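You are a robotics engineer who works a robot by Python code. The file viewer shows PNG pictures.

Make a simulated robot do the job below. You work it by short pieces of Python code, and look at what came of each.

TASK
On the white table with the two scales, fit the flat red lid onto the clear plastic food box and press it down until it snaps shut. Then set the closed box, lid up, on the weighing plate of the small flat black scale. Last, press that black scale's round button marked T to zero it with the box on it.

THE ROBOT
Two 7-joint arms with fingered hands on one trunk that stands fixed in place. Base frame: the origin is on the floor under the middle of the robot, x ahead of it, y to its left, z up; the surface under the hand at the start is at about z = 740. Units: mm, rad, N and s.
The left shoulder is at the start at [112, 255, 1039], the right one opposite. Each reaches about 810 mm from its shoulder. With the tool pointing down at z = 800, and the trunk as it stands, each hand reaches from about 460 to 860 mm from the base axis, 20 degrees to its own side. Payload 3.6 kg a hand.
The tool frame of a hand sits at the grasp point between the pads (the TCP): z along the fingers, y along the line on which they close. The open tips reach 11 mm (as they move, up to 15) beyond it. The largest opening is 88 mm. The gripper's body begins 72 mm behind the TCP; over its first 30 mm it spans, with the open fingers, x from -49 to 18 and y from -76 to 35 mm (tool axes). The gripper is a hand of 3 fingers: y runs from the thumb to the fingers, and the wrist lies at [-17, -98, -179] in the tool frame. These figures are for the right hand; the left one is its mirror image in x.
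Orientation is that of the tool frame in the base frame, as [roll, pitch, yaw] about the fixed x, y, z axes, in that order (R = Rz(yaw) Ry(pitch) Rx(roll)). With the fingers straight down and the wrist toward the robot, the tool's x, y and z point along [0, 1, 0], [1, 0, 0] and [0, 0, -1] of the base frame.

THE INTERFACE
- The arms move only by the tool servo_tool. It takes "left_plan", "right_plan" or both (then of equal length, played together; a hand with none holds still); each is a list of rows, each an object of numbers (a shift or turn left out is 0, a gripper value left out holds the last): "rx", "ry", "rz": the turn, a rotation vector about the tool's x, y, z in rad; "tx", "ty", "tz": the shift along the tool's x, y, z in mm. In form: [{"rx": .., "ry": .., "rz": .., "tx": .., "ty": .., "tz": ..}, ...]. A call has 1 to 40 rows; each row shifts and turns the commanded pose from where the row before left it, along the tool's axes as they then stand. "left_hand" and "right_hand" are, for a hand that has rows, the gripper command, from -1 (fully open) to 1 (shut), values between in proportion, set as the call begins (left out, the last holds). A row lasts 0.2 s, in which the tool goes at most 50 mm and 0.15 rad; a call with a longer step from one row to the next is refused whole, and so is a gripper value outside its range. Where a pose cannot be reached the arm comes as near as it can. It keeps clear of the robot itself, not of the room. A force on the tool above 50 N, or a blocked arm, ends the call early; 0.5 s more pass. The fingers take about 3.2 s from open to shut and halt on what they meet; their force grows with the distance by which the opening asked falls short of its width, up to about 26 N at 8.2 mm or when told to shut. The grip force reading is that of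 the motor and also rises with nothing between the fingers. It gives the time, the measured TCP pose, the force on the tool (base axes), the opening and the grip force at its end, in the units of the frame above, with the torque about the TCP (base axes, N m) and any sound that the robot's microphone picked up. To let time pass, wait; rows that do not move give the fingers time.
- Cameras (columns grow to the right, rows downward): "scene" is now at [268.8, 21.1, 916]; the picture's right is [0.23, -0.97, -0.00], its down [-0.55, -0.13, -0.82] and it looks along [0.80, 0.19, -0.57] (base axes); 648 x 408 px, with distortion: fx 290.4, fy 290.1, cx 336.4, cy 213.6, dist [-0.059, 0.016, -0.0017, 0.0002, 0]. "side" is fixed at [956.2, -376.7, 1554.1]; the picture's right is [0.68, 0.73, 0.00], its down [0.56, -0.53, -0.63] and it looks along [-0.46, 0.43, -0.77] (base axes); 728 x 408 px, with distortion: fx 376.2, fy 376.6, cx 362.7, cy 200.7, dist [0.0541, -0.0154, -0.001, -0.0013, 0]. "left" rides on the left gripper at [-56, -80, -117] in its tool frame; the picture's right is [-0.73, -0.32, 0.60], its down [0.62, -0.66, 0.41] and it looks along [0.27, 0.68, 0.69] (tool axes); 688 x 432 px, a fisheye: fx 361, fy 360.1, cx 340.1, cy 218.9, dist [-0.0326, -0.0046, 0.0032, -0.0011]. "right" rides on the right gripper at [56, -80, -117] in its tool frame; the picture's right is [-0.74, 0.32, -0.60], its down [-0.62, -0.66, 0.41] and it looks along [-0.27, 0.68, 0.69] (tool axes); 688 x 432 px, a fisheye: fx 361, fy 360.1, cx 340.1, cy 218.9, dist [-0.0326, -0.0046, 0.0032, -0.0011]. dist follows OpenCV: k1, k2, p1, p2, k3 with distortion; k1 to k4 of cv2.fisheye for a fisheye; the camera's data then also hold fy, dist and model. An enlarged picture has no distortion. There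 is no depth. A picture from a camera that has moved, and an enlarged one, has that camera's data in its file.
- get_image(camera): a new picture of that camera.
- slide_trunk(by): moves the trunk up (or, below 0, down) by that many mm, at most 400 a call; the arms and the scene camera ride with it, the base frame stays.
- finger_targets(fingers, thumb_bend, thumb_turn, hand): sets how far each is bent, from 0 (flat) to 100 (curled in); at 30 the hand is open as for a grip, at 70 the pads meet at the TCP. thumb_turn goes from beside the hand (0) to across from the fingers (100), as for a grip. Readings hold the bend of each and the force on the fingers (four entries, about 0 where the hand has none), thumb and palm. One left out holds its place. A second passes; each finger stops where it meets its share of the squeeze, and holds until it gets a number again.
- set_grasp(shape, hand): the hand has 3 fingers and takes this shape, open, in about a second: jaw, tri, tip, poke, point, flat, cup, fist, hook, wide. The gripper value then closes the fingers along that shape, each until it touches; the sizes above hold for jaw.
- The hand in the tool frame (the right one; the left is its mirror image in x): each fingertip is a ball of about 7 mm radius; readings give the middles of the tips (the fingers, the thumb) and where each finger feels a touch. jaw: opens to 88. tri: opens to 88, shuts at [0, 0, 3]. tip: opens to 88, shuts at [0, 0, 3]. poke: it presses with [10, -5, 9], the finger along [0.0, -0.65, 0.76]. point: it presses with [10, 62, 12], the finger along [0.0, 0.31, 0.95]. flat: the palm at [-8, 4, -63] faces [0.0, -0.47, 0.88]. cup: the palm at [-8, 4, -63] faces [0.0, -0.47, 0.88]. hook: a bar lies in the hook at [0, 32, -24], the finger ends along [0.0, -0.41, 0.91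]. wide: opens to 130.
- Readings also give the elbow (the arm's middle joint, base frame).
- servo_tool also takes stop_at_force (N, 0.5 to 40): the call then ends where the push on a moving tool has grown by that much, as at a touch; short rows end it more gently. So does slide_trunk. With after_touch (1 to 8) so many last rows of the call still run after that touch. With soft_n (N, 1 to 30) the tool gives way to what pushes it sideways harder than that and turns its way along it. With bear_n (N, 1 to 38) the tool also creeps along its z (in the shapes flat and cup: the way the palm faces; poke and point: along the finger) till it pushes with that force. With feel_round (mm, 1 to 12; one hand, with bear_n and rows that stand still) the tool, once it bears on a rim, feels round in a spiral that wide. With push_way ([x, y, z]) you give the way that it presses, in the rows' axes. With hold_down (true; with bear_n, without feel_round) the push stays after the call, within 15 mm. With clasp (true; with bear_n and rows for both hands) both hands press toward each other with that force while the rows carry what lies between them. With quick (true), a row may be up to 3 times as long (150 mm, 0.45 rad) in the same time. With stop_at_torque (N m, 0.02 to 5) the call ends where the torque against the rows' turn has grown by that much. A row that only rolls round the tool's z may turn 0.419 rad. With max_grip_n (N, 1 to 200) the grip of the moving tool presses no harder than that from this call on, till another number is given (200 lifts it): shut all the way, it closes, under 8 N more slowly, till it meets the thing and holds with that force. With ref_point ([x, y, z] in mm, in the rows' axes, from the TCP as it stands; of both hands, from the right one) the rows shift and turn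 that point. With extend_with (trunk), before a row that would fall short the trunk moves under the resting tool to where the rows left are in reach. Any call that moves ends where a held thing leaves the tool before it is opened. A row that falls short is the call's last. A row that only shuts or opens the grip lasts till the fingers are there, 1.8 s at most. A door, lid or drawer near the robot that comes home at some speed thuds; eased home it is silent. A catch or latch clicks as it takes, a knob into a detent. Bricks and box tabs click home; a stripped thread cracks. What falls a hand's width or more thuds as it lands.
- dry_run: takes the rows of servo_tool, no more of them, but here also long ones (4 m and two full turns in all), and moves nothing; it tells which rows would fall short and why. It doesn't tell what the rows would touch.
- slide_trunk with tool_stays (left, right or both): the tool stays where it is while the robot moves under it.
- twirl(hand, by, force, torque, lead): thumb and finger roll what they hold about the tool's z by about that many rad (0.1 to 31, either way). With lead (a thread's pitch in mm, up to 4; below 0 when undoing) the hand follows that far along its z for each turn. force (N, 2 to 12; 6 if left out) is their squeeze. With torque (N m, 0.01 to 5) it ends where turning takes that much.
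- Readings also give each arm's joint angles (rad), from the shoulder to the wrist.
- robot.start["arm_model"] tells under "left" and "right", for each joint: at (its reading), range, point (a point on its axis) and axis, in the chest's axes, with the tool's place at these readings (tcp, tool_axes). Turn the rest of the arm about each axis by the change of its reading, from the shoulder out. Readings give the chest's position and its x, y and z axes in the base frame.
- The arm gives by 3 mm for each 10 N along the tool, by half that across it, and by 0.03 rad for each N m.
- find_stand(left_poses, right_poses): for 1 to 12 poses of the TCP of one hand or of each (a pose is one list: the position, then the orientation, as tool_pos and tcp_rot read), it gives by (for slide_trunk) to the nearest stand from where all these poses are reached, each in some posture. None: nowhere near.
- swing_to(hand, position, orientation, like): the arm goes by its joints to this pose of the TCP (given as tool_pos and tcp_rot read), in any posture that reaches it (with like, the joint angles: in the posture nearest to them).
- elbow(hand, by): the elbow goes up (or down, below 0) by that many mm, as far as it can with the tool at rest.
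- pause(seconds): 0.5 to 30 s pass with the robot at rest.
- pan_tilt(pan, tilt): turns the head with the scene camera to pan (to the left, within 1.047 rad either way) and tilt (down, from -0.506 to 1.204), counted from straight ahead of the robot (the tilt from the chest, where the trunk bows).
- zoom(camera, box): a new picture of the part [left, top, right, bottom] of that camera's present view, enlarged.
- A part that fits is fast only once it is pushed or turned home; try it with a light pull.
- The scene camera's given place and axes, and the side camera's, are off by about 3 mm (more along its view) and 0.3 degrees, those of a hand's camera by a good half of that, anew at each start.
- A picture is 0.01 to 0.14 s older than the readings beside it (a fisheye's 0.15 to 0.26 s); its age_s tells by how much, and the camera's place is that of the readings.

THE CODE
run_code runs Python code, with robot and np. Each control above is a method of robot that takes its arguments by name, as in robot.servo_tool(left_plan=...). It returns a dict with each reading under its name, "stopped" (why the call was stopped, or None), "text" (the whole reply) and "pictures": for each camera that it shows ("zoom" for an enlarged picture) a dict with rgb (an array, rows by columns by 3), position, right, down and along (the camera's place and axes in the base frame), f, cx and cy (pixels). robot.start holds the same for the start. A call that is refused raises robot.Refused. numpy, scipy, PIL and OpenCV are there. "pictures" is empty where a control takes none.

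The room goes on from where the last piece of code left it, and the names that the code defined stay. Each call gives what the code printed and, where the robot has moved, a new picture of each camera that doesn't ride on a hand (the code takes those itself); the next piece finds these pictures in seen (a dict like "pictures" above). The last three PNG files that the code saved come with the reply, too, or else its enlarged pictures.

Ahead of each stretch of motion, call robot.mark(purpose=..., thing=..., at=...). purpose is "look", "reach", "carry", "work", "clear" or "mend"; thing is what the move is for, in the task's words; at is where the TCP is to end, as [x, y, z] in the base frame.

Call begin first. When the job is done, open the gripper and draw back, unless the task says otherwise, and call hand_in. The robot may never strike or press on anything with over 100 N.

Request:
begin()

```text
The code runs in /workdir/runs/start0.
clock: 0.0
left_tool_pos: [457.8, 346.6, 991.2]
left_tcp_rot: [-3.141, -0.001, 1.571]
left_wrist_force: [-0.4, 0.6, 1.1]
left_wrist_torque: [0.01, -0.02, 0.04]
left_finger_gap: 87.7
left_grasp_force: 0.1
left_shape: jaw
left_bend: [30.0, 30.0, 97.0]
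left_finger forces: [0.0, 0.0, 0.1, 0.0, 0.0, 0.0]
left_fingertips: [[-10.1, 50.7, 2.7], [10.1, 50.5, 3.3], [-0.6, -50.8, 1.5]]
left_joint angles: [1.089, 1.037, -0.094, 2.313, 1.246, -2.007, 0.747]
left_elbow: [251.6, 520.1, 951.8]
right_tool_pos: [561.4, -111.6, 961.3]
right_tcp_rot: [-3.14, 0.001, 1.57]
right_wrist_force: [-0.8, 0.0, -0.4]
right_wrist_torque: [-0.04, -0.02, 0.02]
right_finger_gap: 87.8
right_grasp_force: 0.2
right_shape: jaw
right_bend: [30.0, 30.0, 97.0]
right_finger forces: [0.0, 0.0, 0.0, 0.1, 0.0, 0.1]
right_fingertips: [[9.6, 51.4, 3.1], [-10.1, 51.5, 3.1], [-0.2, -51.2, 1.6]]
right_joint angles: [1.501, 0.384, -0.838, 1.962, 0.773, -2.019, 1.044]
right_elbow: [400.8, -351.2, 965.3]
trunk travel left (down, up): [-185.0, 573.0]
chest position: [97.6, 0.9, 1043.1]
chest axes: [[0.9695, -0.0004, -0.2449], [0.0002, 1.0, -0.0007], [0.2449, 0.0007, 0.9695]]
head pan, tilt: [0.234, 0.599]
at 0 s; pictures: scene, side
```

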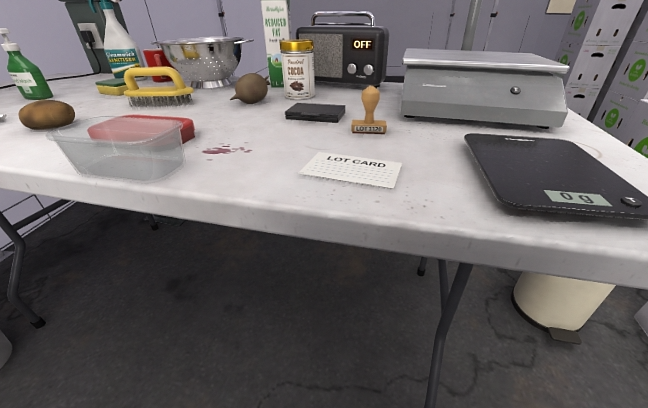

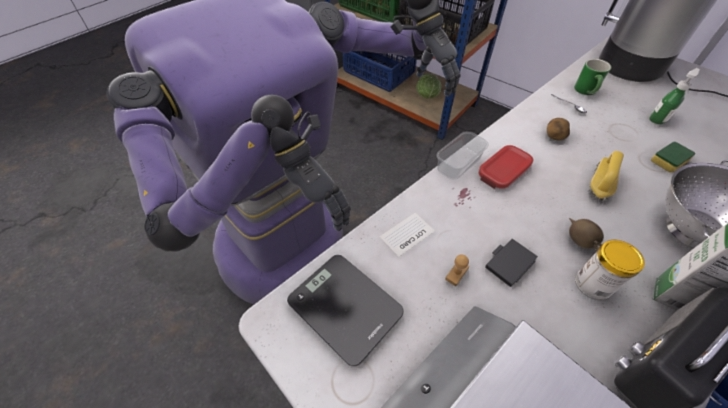

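```python
import cv2, json
from PIL import Image
print(robot.start.keys())
for k,v in robot.start['pictures'].items():
    print(k,{a:b for a,b in v.items() if a!='rgb'})
print(robot.start['arm_model'])
z1=robot.zoom(camera='side',box=[425,115,545,205])
z2=robot.zoom(camera='scene',box=[35,90,215,200])
z3=robot.zoom(camera='side',box=[275,245,415,375])
for z in (z1,z2,z3):
    print({a:b for a,b in z['pictures']['zoom'].items() if a!='rgb'}, z['pictures']['zoom']['rgb'].shape)
```

```text
dict_keys(['stopped', 'text', 'clock', 'left_tool_pos', 'left_tcp_rot', 'left_wrist_force', 'left_wrist_torque', 'left_finger_gap', 'left_grasp_force', 'left_shape', 'left_bend', 'left_finger forces', 'left_fingertips', 'left_joint angles', 'left_elbow', 'right_tool_pos', 'right_tcp_rot', 'right_wrist_force', 'right_wrist_torque', 'right_finger_gap', 'right_grasp_force', 'right_shape', 'right_bend', 'right_finger forces', 'right_fingertips', 'right_joint angles', 'right_elbow', 'trunk travel left (down, up)', 'chest position', 'chest axes', 'head pan, tilt', 'pictures', 'arm_model'])
scene {'position': array([268.8,  21.1, 916. ]), 'right': array([ 2.312e-01, -9.729e-01, -2.000e-04]), 'down': array([-0.5514, -0.1308, -0.8239]), 'along': array([ 0.8016,  0.1906, -0.5667]), 'f': 290.4, 'cx': 336.4, 'cy': 213.6, 'fy': 290.1, 'dist': array([-0.059 ,  0.016 , -0.0017,  0.0002,  0.    ]), 'model': 'radial', 'age_s': 0.037}
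right {'position': array([ 481.6,  -56.2, 1076.7]), 'right': array([ 0.3189, -0.7343,  0.5992]), 'down': array([-0.6656, -0.6237, -0.4101]), 'along': array([ 0.6748, -0.2681, -0.6876]), 'f': 361.0, 'cx': 340.1, 'cy': 218.9, 'fy': 360.1, 'dist': array([-0.0326, -0.0046,  0.0032, -0.0011]), 'model': 'fisheye', 'age_s': 0.204}
left {'position': array([ 375. ,  288. , 1108.9]), 'right': array([-0.3191, -0.7344, -0.5991]), 'down': array([-0.6652,  0.6238, -0.4104]), 'along': array([ 0.6752,  0.2676, -0.6875]), 'f': 361.0, 'cx': 340.1, 'cy': 218.9, 'fy': 360.1, 'dist': array([-0.0326, -0.0046,  0.0032, -0.0011]), 'model': 'fisheye', 'age_s': 0.207}
side {'position': array([ 956.2, -376.7, 1554.1]), 'right': array([0.6842, 0.7293, 0.    ]), 'down': array([ 0.5646, -0.5296, -0.633 ]), 'along': array([-0.4617,  0.4331, -0.7741]), 'f': 376.2, 'cx': 362.7, 'cy': 200.7, 'fy': 376.6, 'dist': array([ 0.0541, -0.0154, -0.001 , -0.0013,  0.    ]), 'model': 'radial', 'age_s': 0.099}
{'left': {'at': [1.08978, 1.03655, -0.0939, 2.31221, 1.24529, -2.00765, 0.74787], 'range': [[-1.15192, 2.96706], [-0.40143, 2.56563], [-2.56563, 2.56563], [0.03491, 2.51327], [-2.86234, 2.86234], [-2.00713, 2.00713], [-3.00197, 3.00197]], 'point': [[15.5, 185.8, 0.3], [15.5, 253.8, 0.4], [57.8, 334.4, -21.5], [172.0, 521.1, -47.7], [199.9, 481.8, 36.1], [216.5, 360.9, 189.3], [259.4, 361.0, 155.0]], 'axis': [[0.0002, -1.0, -0.0007], [0.459, -0.0006, 0.8884], [-0.4522, -0.8609, 0.2331], [0.7183, -0.5064, -0.4771], [-0.0847, 0.617, -0.7824], [-0.4246, -0.7327, -0.5318], [-0.7809, -0.0008, 0.6247]], 'slides': [False, False, False, False, False, False, False], 'tcp': [355.6, 344.4, 40.2], 'tool_axes': [[-0.0002, 1.0, 0.0011], [0.9688, 0.0, 0.2477], [0.2477, 0.0011, -0.9688]]}, 'right': {'at': [1.50029, 0.38345, -0.83689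, 1.96158, 0.7737, -2.01882, 1.04371], 'range': [[-1.15192, 2.96706], [-0.40143, 2.56563], [-2.56563, 2.56563], [0.03491, 2.51327], [-2.86234, 2.86234], [-2.00713, 2.00713], [-3.00197, 3.00197]], 'point': [[15.6, -187.3, 0.0], [15.6, -255.4, 0.0], [102.2, -290.4, -5.8], [313.7, -352.0, -0.3], [337.1, -282.7, 62.8], [326.3, -130.1, 185.2], [369.2, -130.1, 150.8]], 'axis': [[0.0002, -1.0, -0.0007], [-0.0663, 0.0007, -0.9978], [0.9254, -0.374, -0.0617], [-0.2007, -0.6217, 0.7571], [-0.0552, 0.7788, 0.6248], [0.5399, -0.5031, 0.6748], [0.7809, 0.0002, -0.6246]], 'slides': [False, False, False, False, False, False, False], 'tcp': [465.4, -113.3, 36.1], 'tool_axes': [[-0.0001, 1.0, 0.0002], [0.9688, 0.0001, 0.2478], [0.2478, 0.0002, -0.9688]]}}
{'position': array([ 956.2, -376.7, 1554.1]), 'right': array([0.6842, 0.7293, 0.    ]), 'down': array([ 0.5646, -0.5296, -0.633 ]), 'along': array([-0.4617,  0.4331, -0.7741]), 'f': 1717.1, 'cx': -189.8, 'cy': 388.7, 'age_s': 0.099} (409, 728, 3)
{'position': array([268.8,  21.1, 916. ]), 'right': array([ 2.312e-01, -9.729e-01, -2.000e-04]), 'down': array([-0.5514, -0.1308, -0.8239]), 'along': array([ 0.8016,  0.1906, -0.5667]), 'f': 966.3, 'cx': 1055.9, 'cy': 443.5, 'age_s': 0.037} (411, 648, 3)
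{'position': array([ 956.2, -376.7, 1554.1]), 'right': array([0.6842, 0.7293, 0.    ]), 'down': array([ 0.5646, -0.5296, -0.633 ]), 'along': array([-0.4617,  0.4331, -0.7741]), 'f': 1197.6, 'cx': 419.7, 'cy': -140.4, 'age_s': 0.099} (409, 728, 3)
at 0 s; pictures: 002_zoom.png, 003_zoom.png, 004_zoom.png
```

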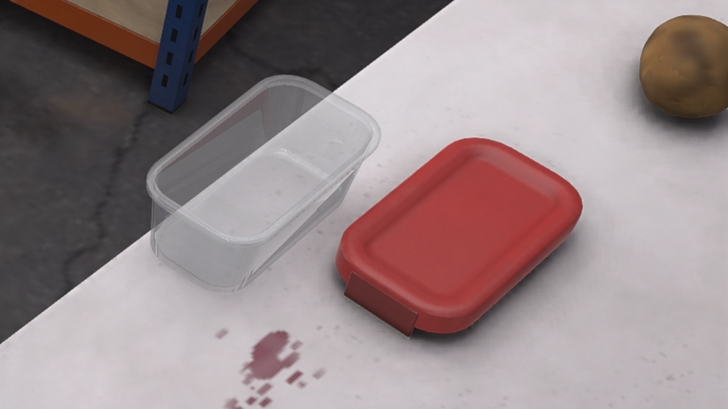

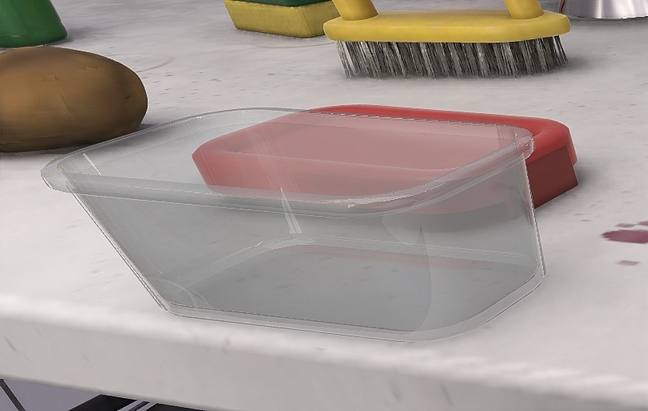

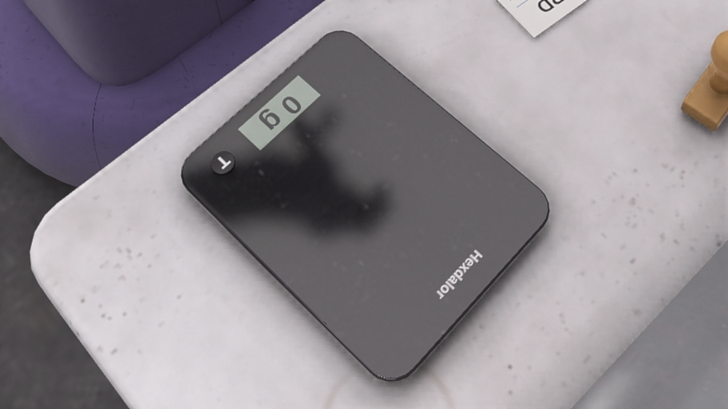

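```python
import os
print(os.getcwd())
def save(name,rgb,s=1):
    im=Image.fromarray(np.asarray(rgb).astype(np.uint8))
    if s!=1: im=im.resize((int(im.width*s),int(im.height*s)),Image.LANCZOS)
    im.save(name)
L0=robot.get_image(camera='left')['pictures']['left']
R0=robot.get_image(camera='right')['pictures']['right']
save('L0.png',L0['rgb'],1.5); save('R0.png',R0['rgb'],1.5)
```

```text
/workdir/runs/start0
at 0 s; pictures: L0.png, R0.png
```

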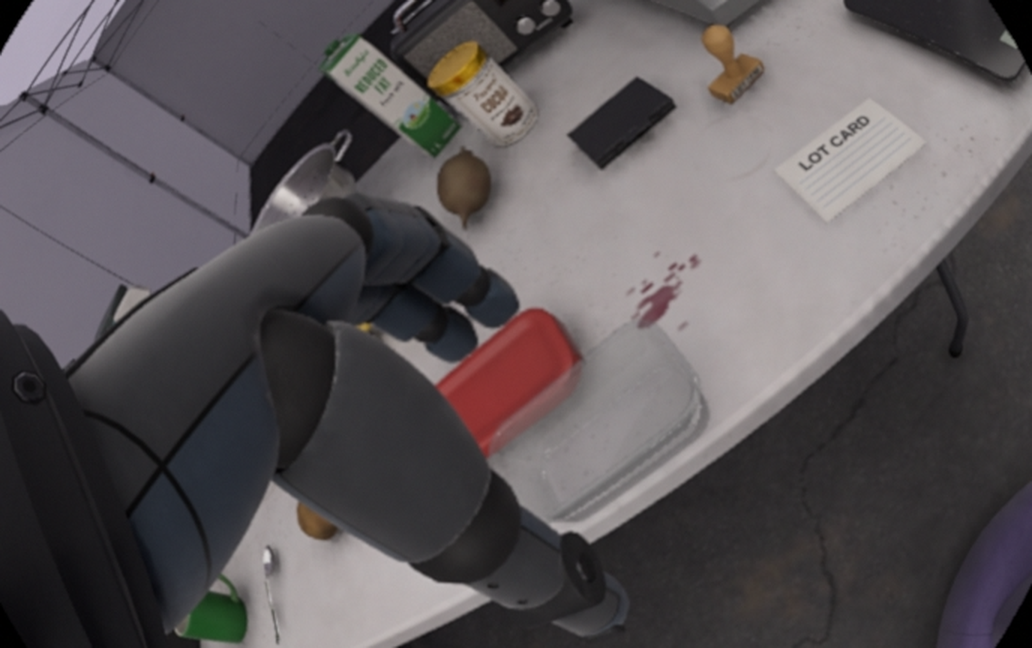

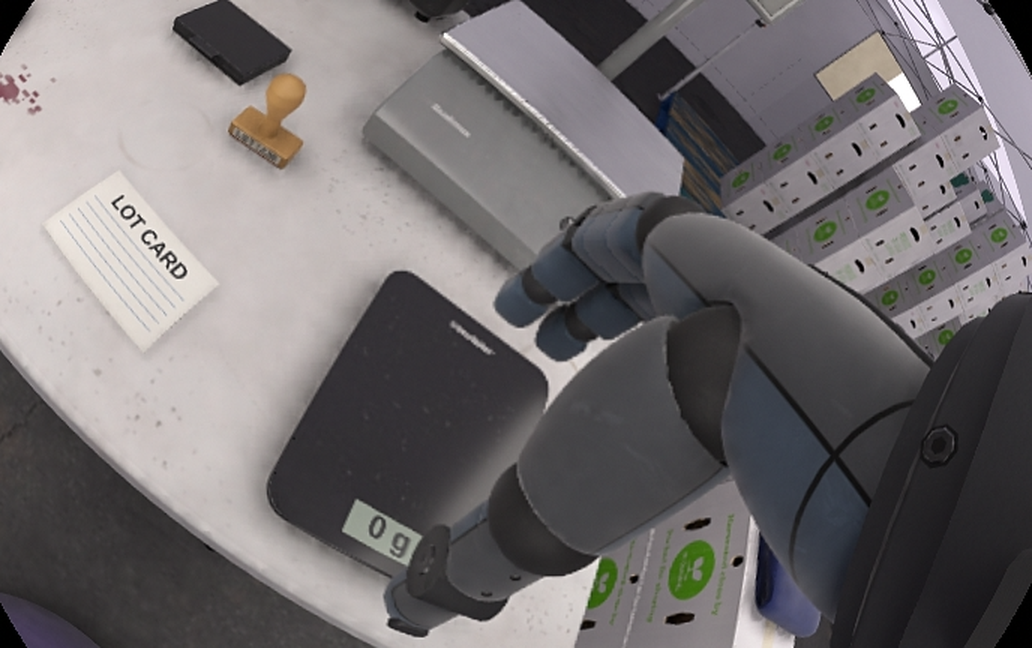

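```python
def Z(cam,box):
    return robot.zoom(camera=cam,box=box)['pictures']['zoom']
def ray(p,u,v):
    f=p['f']; fy=p.get('fy',f)
    if 'dist' in p and p.get('dist') is not None:
        K=np.array([[f,0,p['cx']],[0,fy,p['cy']],[0,0,1.]])
        pt=np.array([[[u,v]]],float)
        if p['model']=='fisheye': q=cv2.fisheye.undistortPoints(pt,K,np.array(p['dist'],float))
        else: q=cv2.undistortPoints(pt,K,np.array(p['dist'],float))
        x,y=q[0,0]
    else:
        x=(u-p['cx'])/f; y=(v-p['cy'])/fy
    d=x*np.array(p['right'])+y*np.array(p['down'])+np.array(p['along'])
    return np.array(p['position'],float), d/np.linalg.norm(d)
def onz(p,u,v,z):
    o,d=ray(p,u,v); return o+d*(z-o[2])/d[2]
def proj(p,X):
    X=np.atleast_2d(np.array(X,float))-np.array(p['position'])
    C=np.stack([X@np.array(p['right']),X@np.array(p['down']),X@np.array(p['along'])],1)
    f=p['f']; fy=p.get('fy',f)
    K=np.array([[f,0,p['cx']],[0,fy,p['cy']],[0,0,1.]])
    if p.get('dist') is not None:
        if p['model']=='fisheye': q,_=cv2.fisheye.projectPoints(C[None],np.zeros(3),np.zeros(3),K,np.array(p['dist'],float))
        else: q,_=cv2.projectPoints(C,np.zeros(3),np.zeros(3),K,np.array(p['dist'],float))
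        return q.reshape(-1,2)
    return np.stack([C[:,0]/C[:,2]*f+p['cx'],C[:,1]/C[:,2]*fy+p['cy']],1)
def tri(obs):
    A=np.zeros((3,3));b=np.zeros(3);rs=[]
    for p,u,v in obs:
        o,d=ray(p,u,v);M=np.eye(3)-np.outer(d,d);A+=M;b+=M@o;rs.append((o,d))
    X=np.linalg.solve(A,b)
    return X,[float(np.linalg.norm((np.eye(3)-np.outer(d,d))@(X-o))) for o,d in rs]
sd_lid=Z('side',[470,138,542,194])
sc_lid=Z('scene',[80,95,205,165])
l_both=Z('left',[280,190,490,365])
for n,p in (('sd_lid',sd_lid),('sc_lid',sc_lid),('l_both',l_both)):
    print(n,p['f'],p['rgb'].shape); save(n+'.png',p['rgb'],1.6)
```

```text
sd_lid 2759.8 (409, 728, 3)
sc_lid 1395.4 (411, 648, 3)
l_both 1049.7 (688, 688, 3)
at 0 s; pictures: sd_lid.png, sc_lid.png, l_both.png
```

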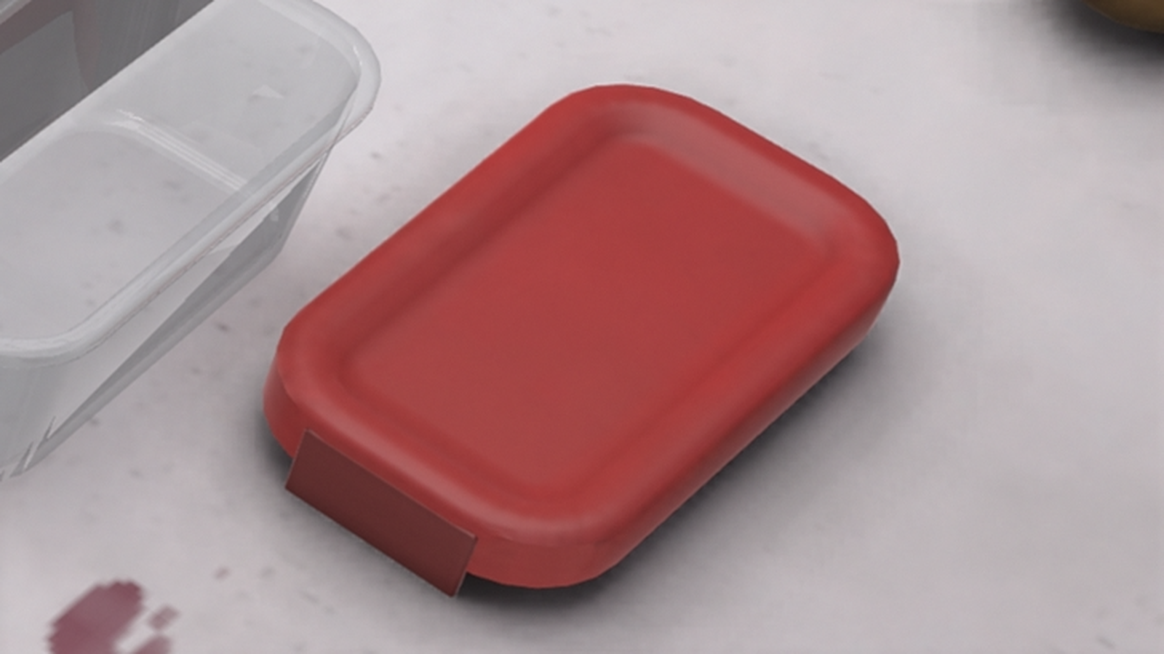

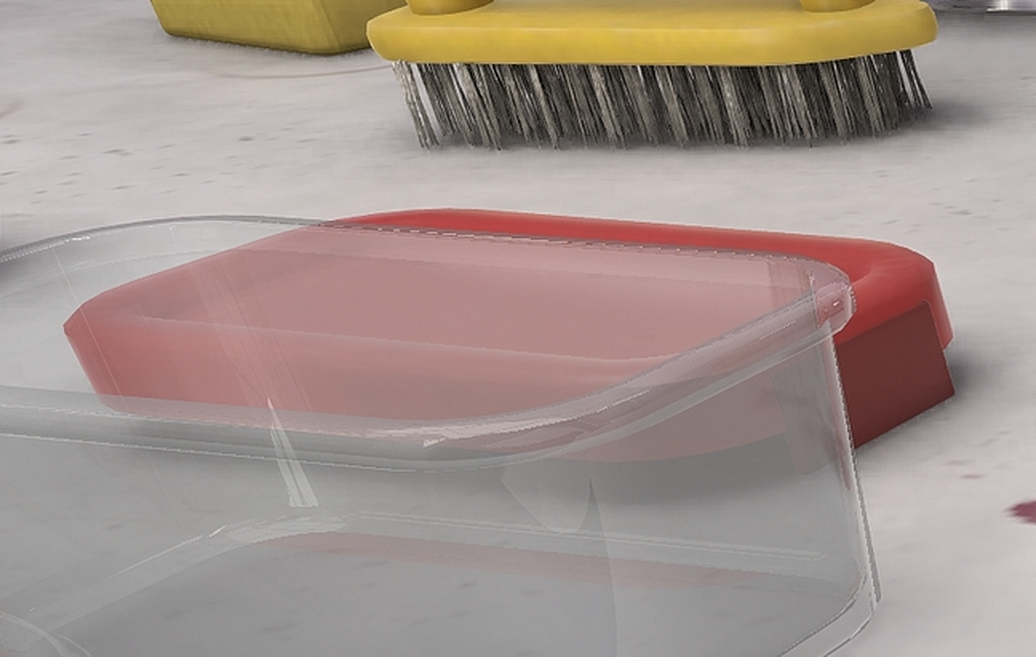

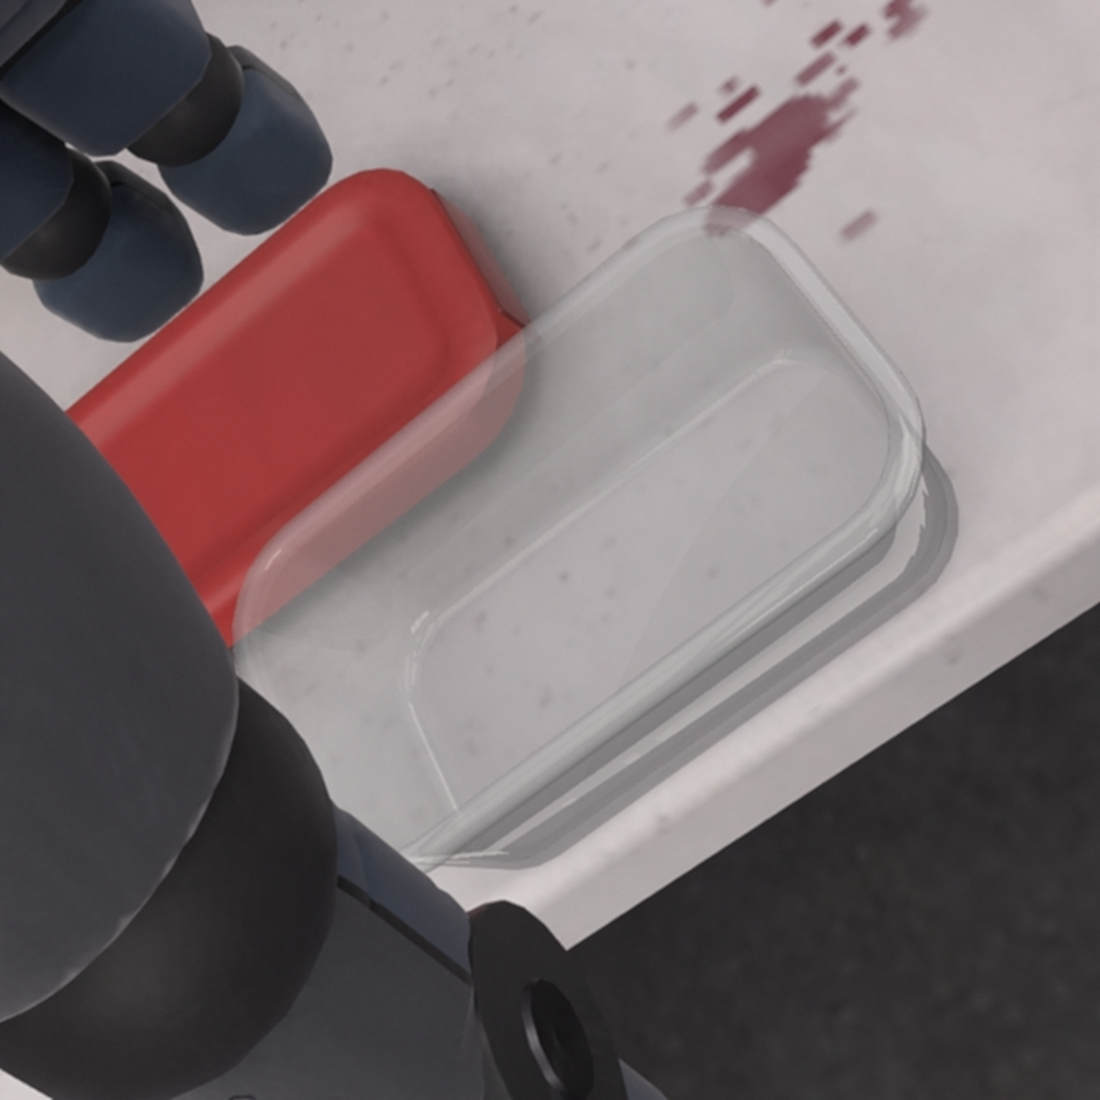

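```python
def ortho(p,x0,x1,y0,y1,z,s=3):
    # picture: up = +x, right = -y
    xs=x1-(np.arange(int((x1-x0)*s))+.5)/s; ys=y1-(np.arange(int((y1-y0)*s))+.5)/s
    XX,YY=np.meshgrid(xs,ys,indexing='ij')
    q=proj(p,np.stack([XX.ravel(),YY.ravel(),np.full(XX.size,z)],1)).astype(np.float32)
    return cv2.remap(np.asarray(p['rgb']).astype(np.uint8),q[:,0].reshape(XX.shape),q[:,1].reshape(XX.shape),cv2.INTER_CUBIC)
S0=robot.start['pictures']
def zoom_at(cam,base,pts,m=4):
    q=proj(base,pts); H,W=base['rgb'].shape[:2]
    b=[max(0,q[:,0].min()-m),max(0,q[:,1].min()-m),min(W,q[:,0].max()+m),min(H,q[:,1].max()+m)]
    return Z(cam,[float(x) for x in b])
print(onz(S0['side'],407,235,740),onz(S0['scene'],351,170,740),onz(L0,850/1.5,160/1.5,740),onz(R0,130/1.5,258/1.5,740))
card={}
cc=onz(S0['side'],407,235,740)
pts=[cc+[a,b,0] for a in (-55,55) for b in (-65,65)]
for cam,base in (('side',S0['side']),('scene',S0['scene']),('left',L0),('right',R0)):
    card[cam]=zoom_at(cam,base,pts)
ims=[ortho(card[c],cc[0]-55,cc[0]+55,cc[1]-70,cc[1]+70,740,4) for c in card]
save('card.png',np.vstack([np.hstack(ims[:2]),np.hstack(ims[2:])]))
```

```text
[633.41970604  84.05204503 740.        ] [624.99542136  85.21846974 740.        ] [628.87805951  87.02459189 740.        ] [629.71353992  83.62503874 740.        ]
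at 0 s; pictures: card.png
```

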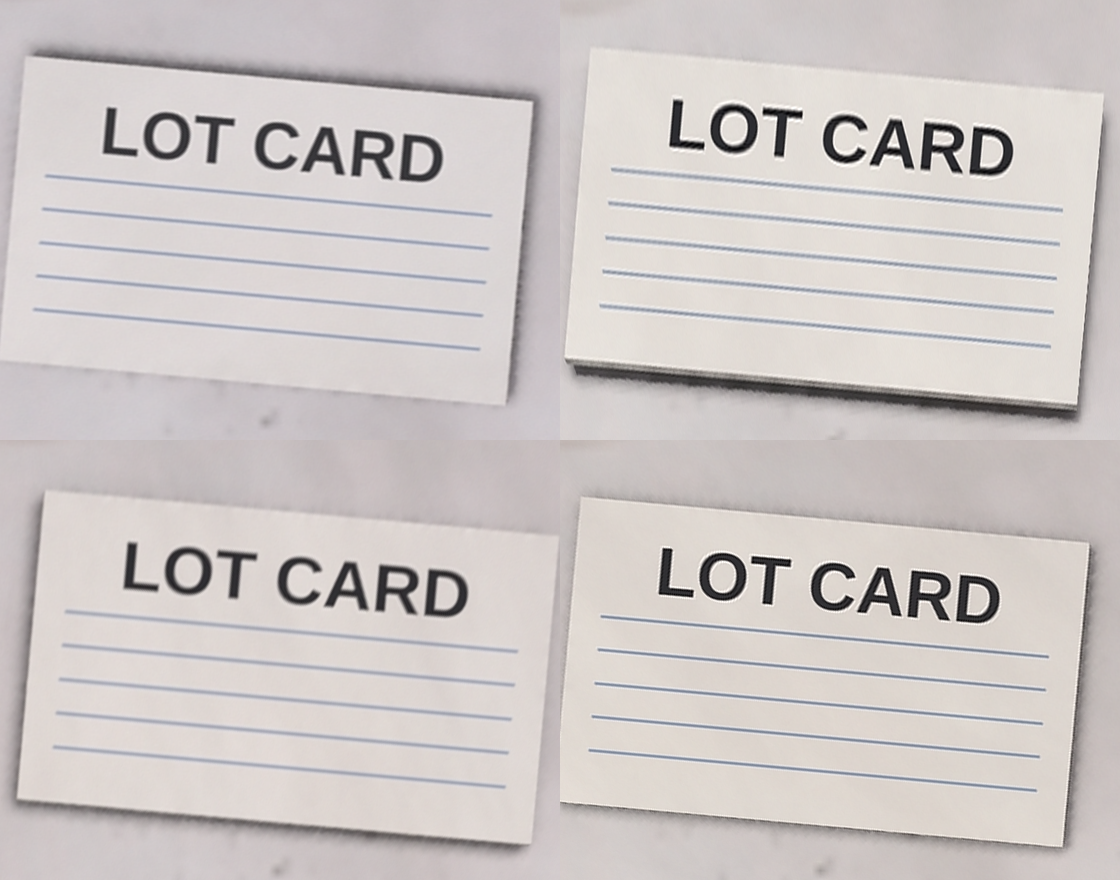

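```python
BASE={'side':S0['side'],'scene':S0['scene'],'left':L0,'right':R0}
for c in BASE:
    save('o_%s.png'%c,ortho(BASE[c],480,900,-250,650,740,1))
ims=[ortho(BASE[c],480,860,-250,650,740,0.8) for c in BASE]
save('all.png',np.vstack([np.hstack(ims[:2]),np.hstack(ims[2:])]))
for c in BASE: os.remove('o_%s.png'%c)
print(onz(S0['side'],463,196,740))
```

```text
[651.53325079 296.40827058 740.        ]
at 0 s; pictures: all.png
```

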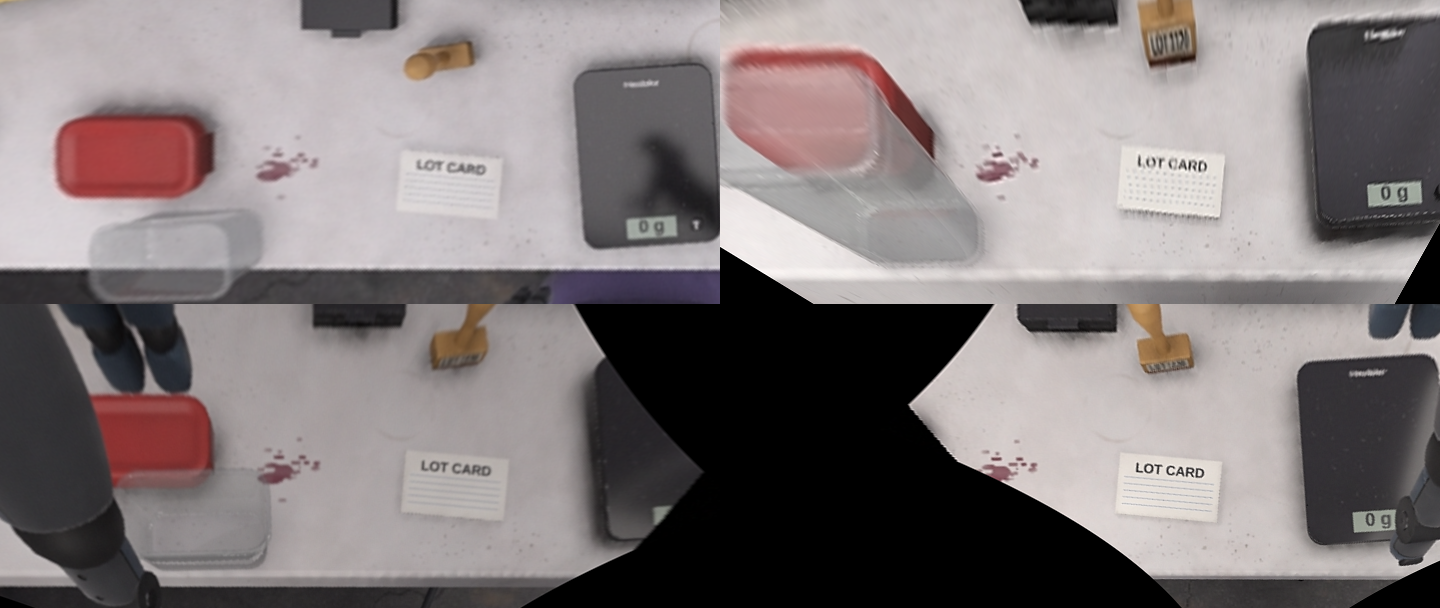

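```python
import glob
def hp(im):
    g=cv2.cvtColor(im,cv2.COLOR_RGB2GRAY).astype(np.float32)
    return cv2.GaussianBlur(g,(0,0),1.6)-cv2.GaussianBlur(g,(0,0),8)
def match(ref,oth,c,half=22,sr=11,s=4):
    A=ortho(ref,c[0]-half,c[0]+half,c[1]-half,c[1]+half,c[2],s)
    B=ortho(oth,c[0]-half-sr,c[0]+half+sr,c[1]-half-sr,c[1]+half+sr,c[2],s)
    r=cv2.matchTemplate(hp(B),hp(A),cv2.TM_CCOEFF_NORMED)
    _,mx,_,(j,i)=cv2.minMaxLoc(r)
    di=dj=0
    if 0<i<r.shape[0]-1 and 0<j<r.shape[1]-1:
        di=.5*(r[i-1,j]-r[i+1,j])/(r[i-1,j]-2*mx+r[i+1,j]); dj=.5*(r[i,j-1]-r[i,j+1])/(r[i,j-1]-2*mx+r[i,j+1])
    else: mx=0
    return mx,np.array([-(i+di-sr*s)/s,-(j+dj-sr*s)/s,0])
spots=[(655,290,740),(662,262,740),(630,295,740),(645,115,742),(640,55,742),(615,125,742),(610,42,742),(565,25,740),(560,70,740),(570,150,740),(570,230,740),(565,280,740),(695,150,740),(720,230,740),(730,330,740),(760,-20,740),(700,-10,740),(630,-20,740),(770,380,740),(790,290,740),(570,-30,740),(680,340,740)]
OBS=[]
for c in spots:
    c=np.array(c,float); zs={}
    for cam in BASE:
        q=proj(BASE[cam],c)[0]; H,W=BASE[cam]['rgb'].shape[:2]
        if not(10<q[0]<W-10 and 10<q[1]<H-10): continue
        try: zs[cam]=zoom_at(cam,BASE[cam],[c+[a,b,0] for a in(-36,36) for b in (-36,36)])
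        except Exception as e: print(e)
    ref='left' if 'left' in zs else 'right'
    o={ref:c}; txt=''
    for cam in zs:
        if cam==ref: continue
        m,d=match(zs[ref],zs[cam],c); txt+=f' {cam} {m:.2f} {d[:2].round(1)}'
        if m>0.6: o[cam]=c+d
    print(c,ref,txt)
    if len(o)>1: OBS.append(o)
save('dummy.png',np.zeros((4,4,3)))
```

```text
[655. 290. 740.] left  side 0.97 [1.1 1.4] scene 0.97 [-1.7  0.4] right 0.98 [-0.5  2.9]
[662. 262. 740.] left  side 0.99 [1.2 1.7] scene 0.99 [-1.7  0.6] right 0.99 [-0.6  2.9]
[630. 295. 740.] left  side 0.93 [1.5 1.4] scene 0.93 [-1.9  0.1]
[645. 115. 742.] left  side 0.98 [1.3 3.2] scene 0.99 [-2.4  1.5] right 0.98 [-0.8  4.3]
[640.  55. 742.] left  side 0.98 [1.4 3.7] scene 0.99 [-2.4  1.8] right 0.97 [-0.8  4.9]
[615. 125. 742.] left  side 0.75 [1.7 3. ] scene 0.64 [-2.6  1.3] right 0.85 [-0.3  4. ]
[610.  42. 742.] left  side 0.76 [2.2 9.7] scene 0.72 [-2.4  2.2] right 0.79 [0.  9.2]
[565.  25. 740.] left  side 0.45 [0.9 3.8] scene 0.86 [-1.6  1.6] right 0.91 [-0.2  4.8]
[560.  70. 740.] left  side 0.88 [2.7 2.9] scene 0.88 [-2.7  1. ] right 0.88 [0.5 4.2]
[570. 150. 740.] left  side 0.40 [2.6 2.2] scene 0.27 [-3.5  0.2] right 0.00 [ 4.8 11. ]
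[570. 230. 740.] left  side 0.30 [3. 2.] scene 0.33 [-2.6 -0.5]
[565. 280. 740.] left  side 0.40 [2.8 1.3] scene 0.37 [-2.7 -1. ]
[695. 150. 740.] left  side 0.66 [-1.1  4.9] scene 0.52 [0.8 3.7] right 0.81 [-1.5  5.8]
[720. 230. 740.] left  side 0.22 [1.3 1.6] scene 0.27 [-2.4  0.2] right 0.23 [-1.  2.]
[730. 330. 740.] left  side 0.87 [1.1 0.6] scene 0.86 [-2.5 -0.3] right 0.86 [-1.3  1.6]
[760. -20. 740.] left  side 0.76 [0.2 4.3] scene 0.77 [-2.7  2.4] right 0.70 [-3.   5.5]
[700. -10. 740.] left  side 0.36 [1.1 4.1] scene 0.41 [-3.4  2.4] right 0.29 [-1.7  4.7]
[630. -20. 740.] left  side 0.56 [1.9 4. ] scene 0.57 [-3.1  2.2] right 0.54 [-0.6  5.3]
[770. 380. 740.] left  side 0.88 [ 0.9 -0. ] scene 0.85 [-2.1 -0.3]
[790. 290. 740.] left  side 0.38 [0.2 0.6] scene 0.42 [-2.1  0.2] right 0.39 [-2.   1.7]
[570. -30. 740.] left  side 0.95 [2.5 3.8] scene 0.94 [-2.9  2.1] right 0.94 [0.2 5.2]
[680. 340. 740.] left  side 0.76 [1.6 0.5] scene 0.75 [-2.4 -0.8] right 0.75 [-0.6  1.7]
at 0 s; pictures: none, as the robot has not moved
```

```python
from scipy.optimize import least_squares
from scipy.spatial.transform import Rotation as Rot
def corr(p,d):
    # d: shift (camera axes) and rotvec (camera axes)
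    R=np.stack([p['right'],p['down'],p['along']],1).astype(float)
    q=dict(p); q['position']=np.array(p['position'])+R@np.array(d[:3])
    R2=R@Rot.from_rotvec(d[3:6]).as_matrix()
    q['right'],q['down'],q['along']=R2[:,0],R2[:,1],R2[:,2]
    return q
cams=list(BASE)
good=[o for o in OBS if tuple(list(o.values())[0][:2]) not in ((610,42),(695,150))]
PX=[{c:proj(BASE[c],X)[0] for c,X in o.items()} for o in good]
dz=[list(o.values())[0][2]-740 for o in good]
sig={'side':(3,.3),'scene':(3,.3),'left':(1.7,.17),'right':(1.7,.17)}
def res(x):
    r=[];cs={}
    for i,c in enumerate(cams):
        d=x[6*i:6*i+6]; cs[c]=corr(BASE[c],d)
        r+=list(d[:3]/(sig[c][0]*np.array([.6,.6,1])))+list(d[3:]/np.radians(sig[c][1]*.7))
    zt,zc=x[24:26]
    for k,o in enumerate(PX):
        X=np.array([x[26+2*k],x[27+2*k],zc if dz[k]>0 else zt])
        for c,uv in o.items():
            r+=list((onz(cs[c],uv[0],uv[1],X[2])-X)[:2]/.25)
    return np.array(r)
x0=np.r_[np.zeros(24),740,742,np.concatenate([list(o.values())[0][:2] for o in good])]
sol=least_squares(res,x0,loss='soft_l1',x_scale=np.r_[np.tile([1,1,1,.003,.003,.003],4),np.ones(len(x0)-24)])
COR={c:sol.x[6*i:6*i+6] for i,c in enumerate(cams)}
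for c in cams: print(c,COR[c][:3].round(2),np.degrees(COR[c][3:]).round(3))
print(sol.x[24:26],np.abs(sol.fun[24:]).mean()*.25,np.abs(sol.fun[24:]).max()*.25)
cov=np.linalg.inv(sol.jac.T@sol.jac); print(np.sqrt(np.diag(cov))[24:28])
print(sol.x[26:28])
```

```text
side [-0.84 -0.62  0.14] [ 0.002 -0.023 -0.024]
scene [-0.6  -2.04  2.82] [-0.15  -0.091 -0.009]
left [-0.12  0.34  4.21] [-0.106  0.052  0.049]
right [ 0.5   0.68 -0.34] [ 0.071  0.15  -0.09 ]
[739.22393729 741.39470839] 0.13766496571823575 0.7460806709881354
[1.68127872 1.67101182 1.47997496 1.13835925]
[654.78095654 291.96749273]
at 0 s; pictures: none, as the robot has not moved
```

```python
C=lambda cam,p: corr(p,COR[cam])
sd_box=Z('side',[430,125,496,185])
sc_box=Z('scene',[40,105,195,192])
for n,p in (('sd_box',sd_box),('sc_box',sc_box)):
    print(n,p['f'],p['rgb'].shape); save(n+'.png',p['rgb'],2)
sdl,scl,lb=C('side',sd_lid),C('scene',sc_lid),C('left',l_both)
k=1.6
f=lambda u,v:((u+.5)/k-.5,(v+.5)/k-.5)
# tab corners
print('far bottom',tri([(sdl,*f(453,597)),(scl,*f(954,395))]))
print('far top',tri([(sdl,*f(475,539)),(scl,*f(930,302)),(lb,*f(433,189))]))
print('near top',tri([(sdl,*f(306,431)),(lb,*f(502,310))]))
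print('near bottom',tri([(sdl,*f(286,488)),(lb,*f(527,325))]))
```

```text
sd_box 2573.3 (409, 728, 3)
sc_box 1118.1 (411, 648, 3)
far bottom (array([695.27254031, 382.76727016, 739.01272652]), [0.00944338072858313, 0.00944338072856508])
far top (array([695.02125433, 382.07375033, 760.33463843]), [0.22864807869357648, 0.22061083162573464, 0.21265920243046618])
near top (array([645.92286088, 382.3310456 , 760.07081975]), [0.09728435326309944, 0.0972843532631284])
near bottom (array([647.94894869, 381.12539066, 743.25901513]), [1.8861599373656035, 1.8861599373655331])
at 0 s; pictures: sd_box.png, sc_box.png
```

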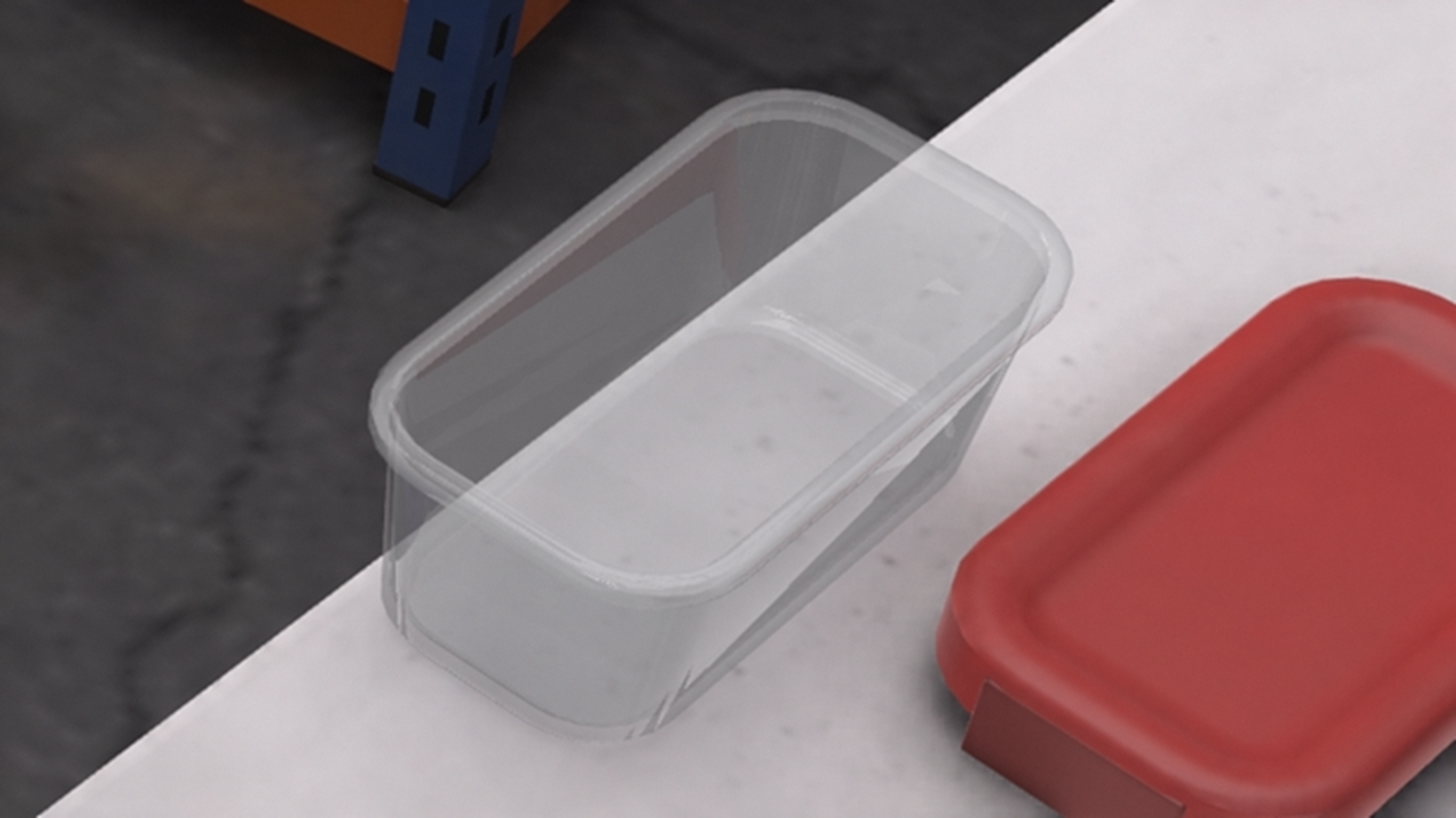

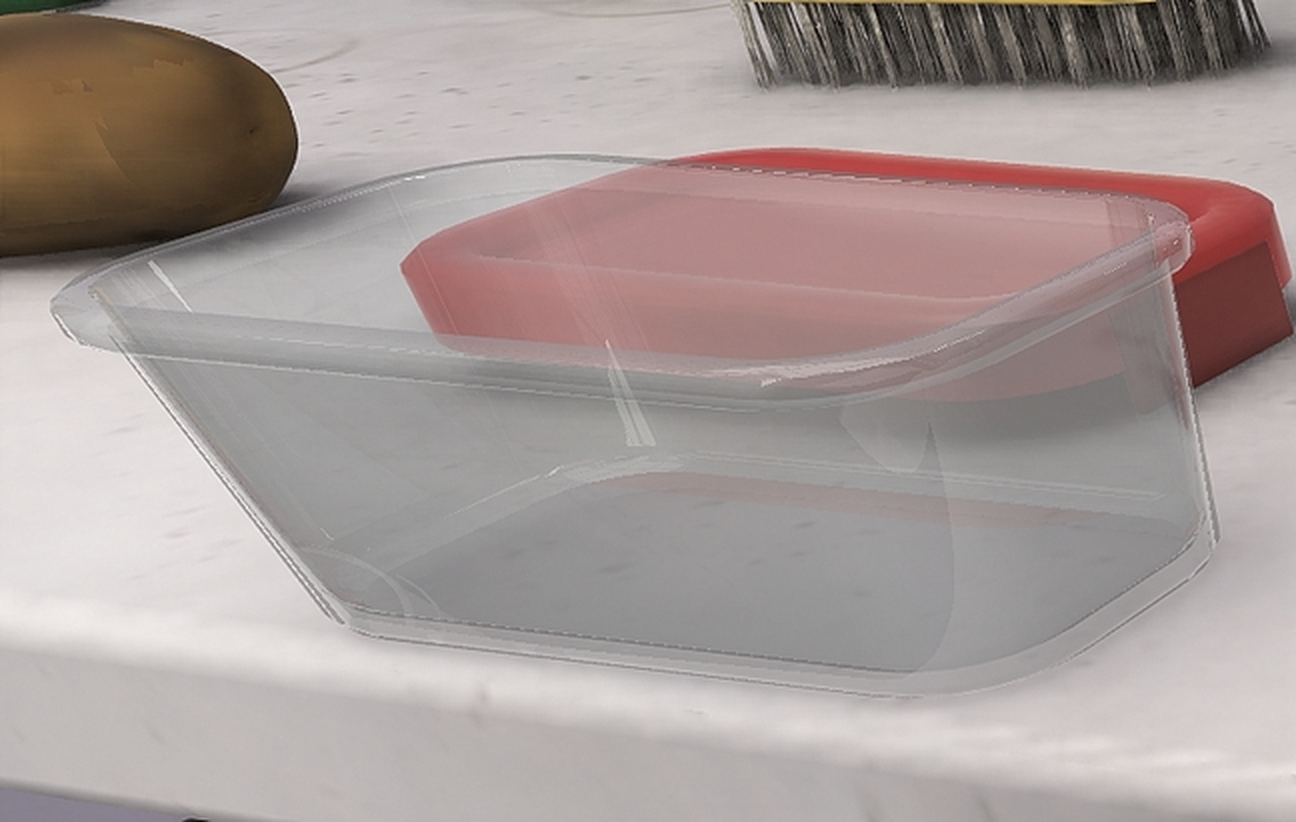

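```python
from scipy.spatial import ConvexHull
def rrect(cx,cy,yaw,W,Lh,r,z,n=14):
    # W along x, Lh along y (full sizes)
    P=[]
    for sx,sy,a0 in ((1,1,0),(-1,1,90),(-1,-1,180),(1,-1,270)):
        a=np.radians(a0+np.linspace(0,90,n))
        P.append(np.stack([sx*(W/2-r)+r*np.cos(a),sy*(Lh/2-r)+r*np.sin(a)],1))
    P=np.vstack(P); c,s=np.cos(yaw),np.sin(yaw)
    return np.stack([cx+c*P[:,0]-s*P[:,1],cy+s*P[:,0]+c*P[:,1],np.full(len(P),z)],1)
def sdist(p,X,uv):
    q=proj(p,X); h=ConvexHull(q); e=h.equations
    d=(np.array(uv)@e[:,:2].T+e[:,2]).max(1)
    return d*((X.mean(0)-p['position'])@p['along'])/p['f']
sc=lambda pts,k:(np.array(pts,float)+.5)/k-.5
sdb,scb=C('side',sd_box),C('scene',sc_box)
rim_obs=[(sdb,sc([(368,415),(372,388),(385,362),(450,305),(550,227),(650,152),(710,108),(745,93),(785,88),(830,95),(870,109),(920,137),(1000,181),(1040,208),(1065,238),(1074,268),(1067,297),(1045,324),(375,445),(700,602),(660,608)],2)),
 (scb,sc([(51,303),(75,282),(120,257),(200,232),(300,200),(400,171),(480,157),(560,153),(650,158),(850,171),(1050,187),(1130,194),(1170,204),(1192,228),(1190,258),(75,341),(200,361),(400,381),(600,401),(750,411),(850,400)],2)),
 (lb,sc([(234,640),(240,595),(260,555),(290,523),(400,436),(560,304),(650,229),(690,208),(730,206),(770,221),(830,281),(890,353),(918,398),(925,440)],1.6))]
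def rimX(x):
    cx,cy,yaw,W,Lh,r,z1,z2=x
    return np.vstack([rrect(cx,cy,yaw,W-3,Lh-3,r-1.5,z1),rrect(cx,cy,yaw,W,Lh,r,z1-1.5),rrect(cx,cy,yaw,W,Lh,r,z2)])
s1=least_squares(lambda x:np.concatenate([sdist(p,rimX(x),uv) for p,uv in rim_obs]),[565,400,0,90,160,22,805,799],loss='soft_l1',f_scale=.4,x_scale=[1,1,.01,1,1,1,1,1])
print(s1.x.round(3),np.abs(s1.fun).mean(),np.abs(s1.fun).max())
lid_obs=[(sdl,sc([(263,405),(268,378),(283,328),(300,309),(400,227),(500,146),(560,100),(590,87),(625,84),(660,89),(700,102),(780,147),(850,187),(880,213),(897,240),(899,268),(888,300),(865,338),(800,396),(700,487),(620,560),(590,580),(550,588),(510,586),(475,576),(272,433),(287,453)],1.6)),
 (scl,sc([(64,327),(82,303),(130,281),(250,246),(330,221),(380,212),(450,208),(600,218),(800,233),(880,240),(915,249),(935,264),(944,305),(952,340),(85,370),(100,398),(620,461),(700,456)],1.6)),
 (lb,sc([(70,407),(150,339),(300,211),(335,183),(360,171),(385,168),(410,174),(430,188),(523,390),(505,428),(470,461),(400,516),(300,593)],1.6))]
def lidX(x):
    cx,cy,yaw,W,Lh,r,z1,z2,b=x
    return np.vstack([rrect(cx,cy,yaw,W-2*b,Lh-2*b,r-b,z1),rrect(cx,cy,yaw,W,Lh,r,z1-b),rrect(cx,cy,yaw,W,Lh,r,z2)])
s2=least_squares(lambda x:np.concatenate([sdist(p,lidX(x),uv) for p,uv in lid_obs]),[670,465,0,96,166,25,765,745,3],loss='soft_l1',f_scale=.4,x_scale=[1,1,.01,1,1,1,1,1,1])
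print(s2.x.round(3),np.abs(s2.fun).mean(),np.abs(s2.fun).max())
base_obs=[(sdb,sc([(382,595),(392,622),(420,655),(480,692),(540,724),(580,737),(620,741),(660,728),(720,682),(850,570),(940,490)],2)),
 (scb,sc([(345,627),(380,640),(500,653),(700,677),(880,696),(950,695),(1010,684),(1070,659),(1150,611),(1205,572),(1219,540)],2)),
 (lb,sc([(957,505),(950,555),(920,598),(800,685),(650,790),(560,853),(520,868),(940,462)],1.6))]
s3=least_squares(lambda x:np.concatenate([sdist(p,rrect(*x,741),uv) for p,uv in base_obs]),[565,400,0,70,140,20],loss='soft_l1',f_scale=.4,x_scale=[1,1,.01,1,1,1])
print(s3.x.round(3),np.abs(s3.fun).mean(),np.abs(s3.fun).max())
def draw(p,loops,k=1.6,col=(0,255,0)):
    im=cv2.resize(np.asarray(p['rgb']).astype(np.uint8),None,fx=k,fy=k,interpolation=cv2.INTER_CUBIC)
    for X in loops:
        q=(proj(p,X)+.5)*k-.5
        cv2.polylines(im,[(q*16).astype(np.int32)],True,col,1,cv2.LINE_AA,4)
    return im
loops=list(rimX(s1.x).reshape(3,-1,3)[1:])+list(lidX(s2.x).reshape(3,-1,3))+[rrect(*s3.x,741)]
save('a.png',draw(C('side',z1['pictures']['zoom']),loops,1.8));save('b.png',draw(scb,loops,2));save('c.png',draw(lb,loops,1.4))
```

```text
[5.61847e+02 3.90055e+02 2.10000e-02 9.00750e+01 1.62736e+02 2.72570e+01
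 7.95129e+02 7.99103e+02] 0.29256858046004125 1.0095203862754762
[ 6.70644e+02  4.67136e+02 -3.00000e-03  9.74650e+01  1.69334e+02
  2.91350e+01  7.65828e+02  7.48585e+02  2.03600e+00] 0.17372737464850235 0.653193579330988
[5.62198e+02 3.90700e+02 2.10000e-02 7.21440e+01 1.46396e+02 2.38620e+01] 0.47231508561110036 1.5814704823811743
at 0 s; pictures: a.png, b.png, c.png
```

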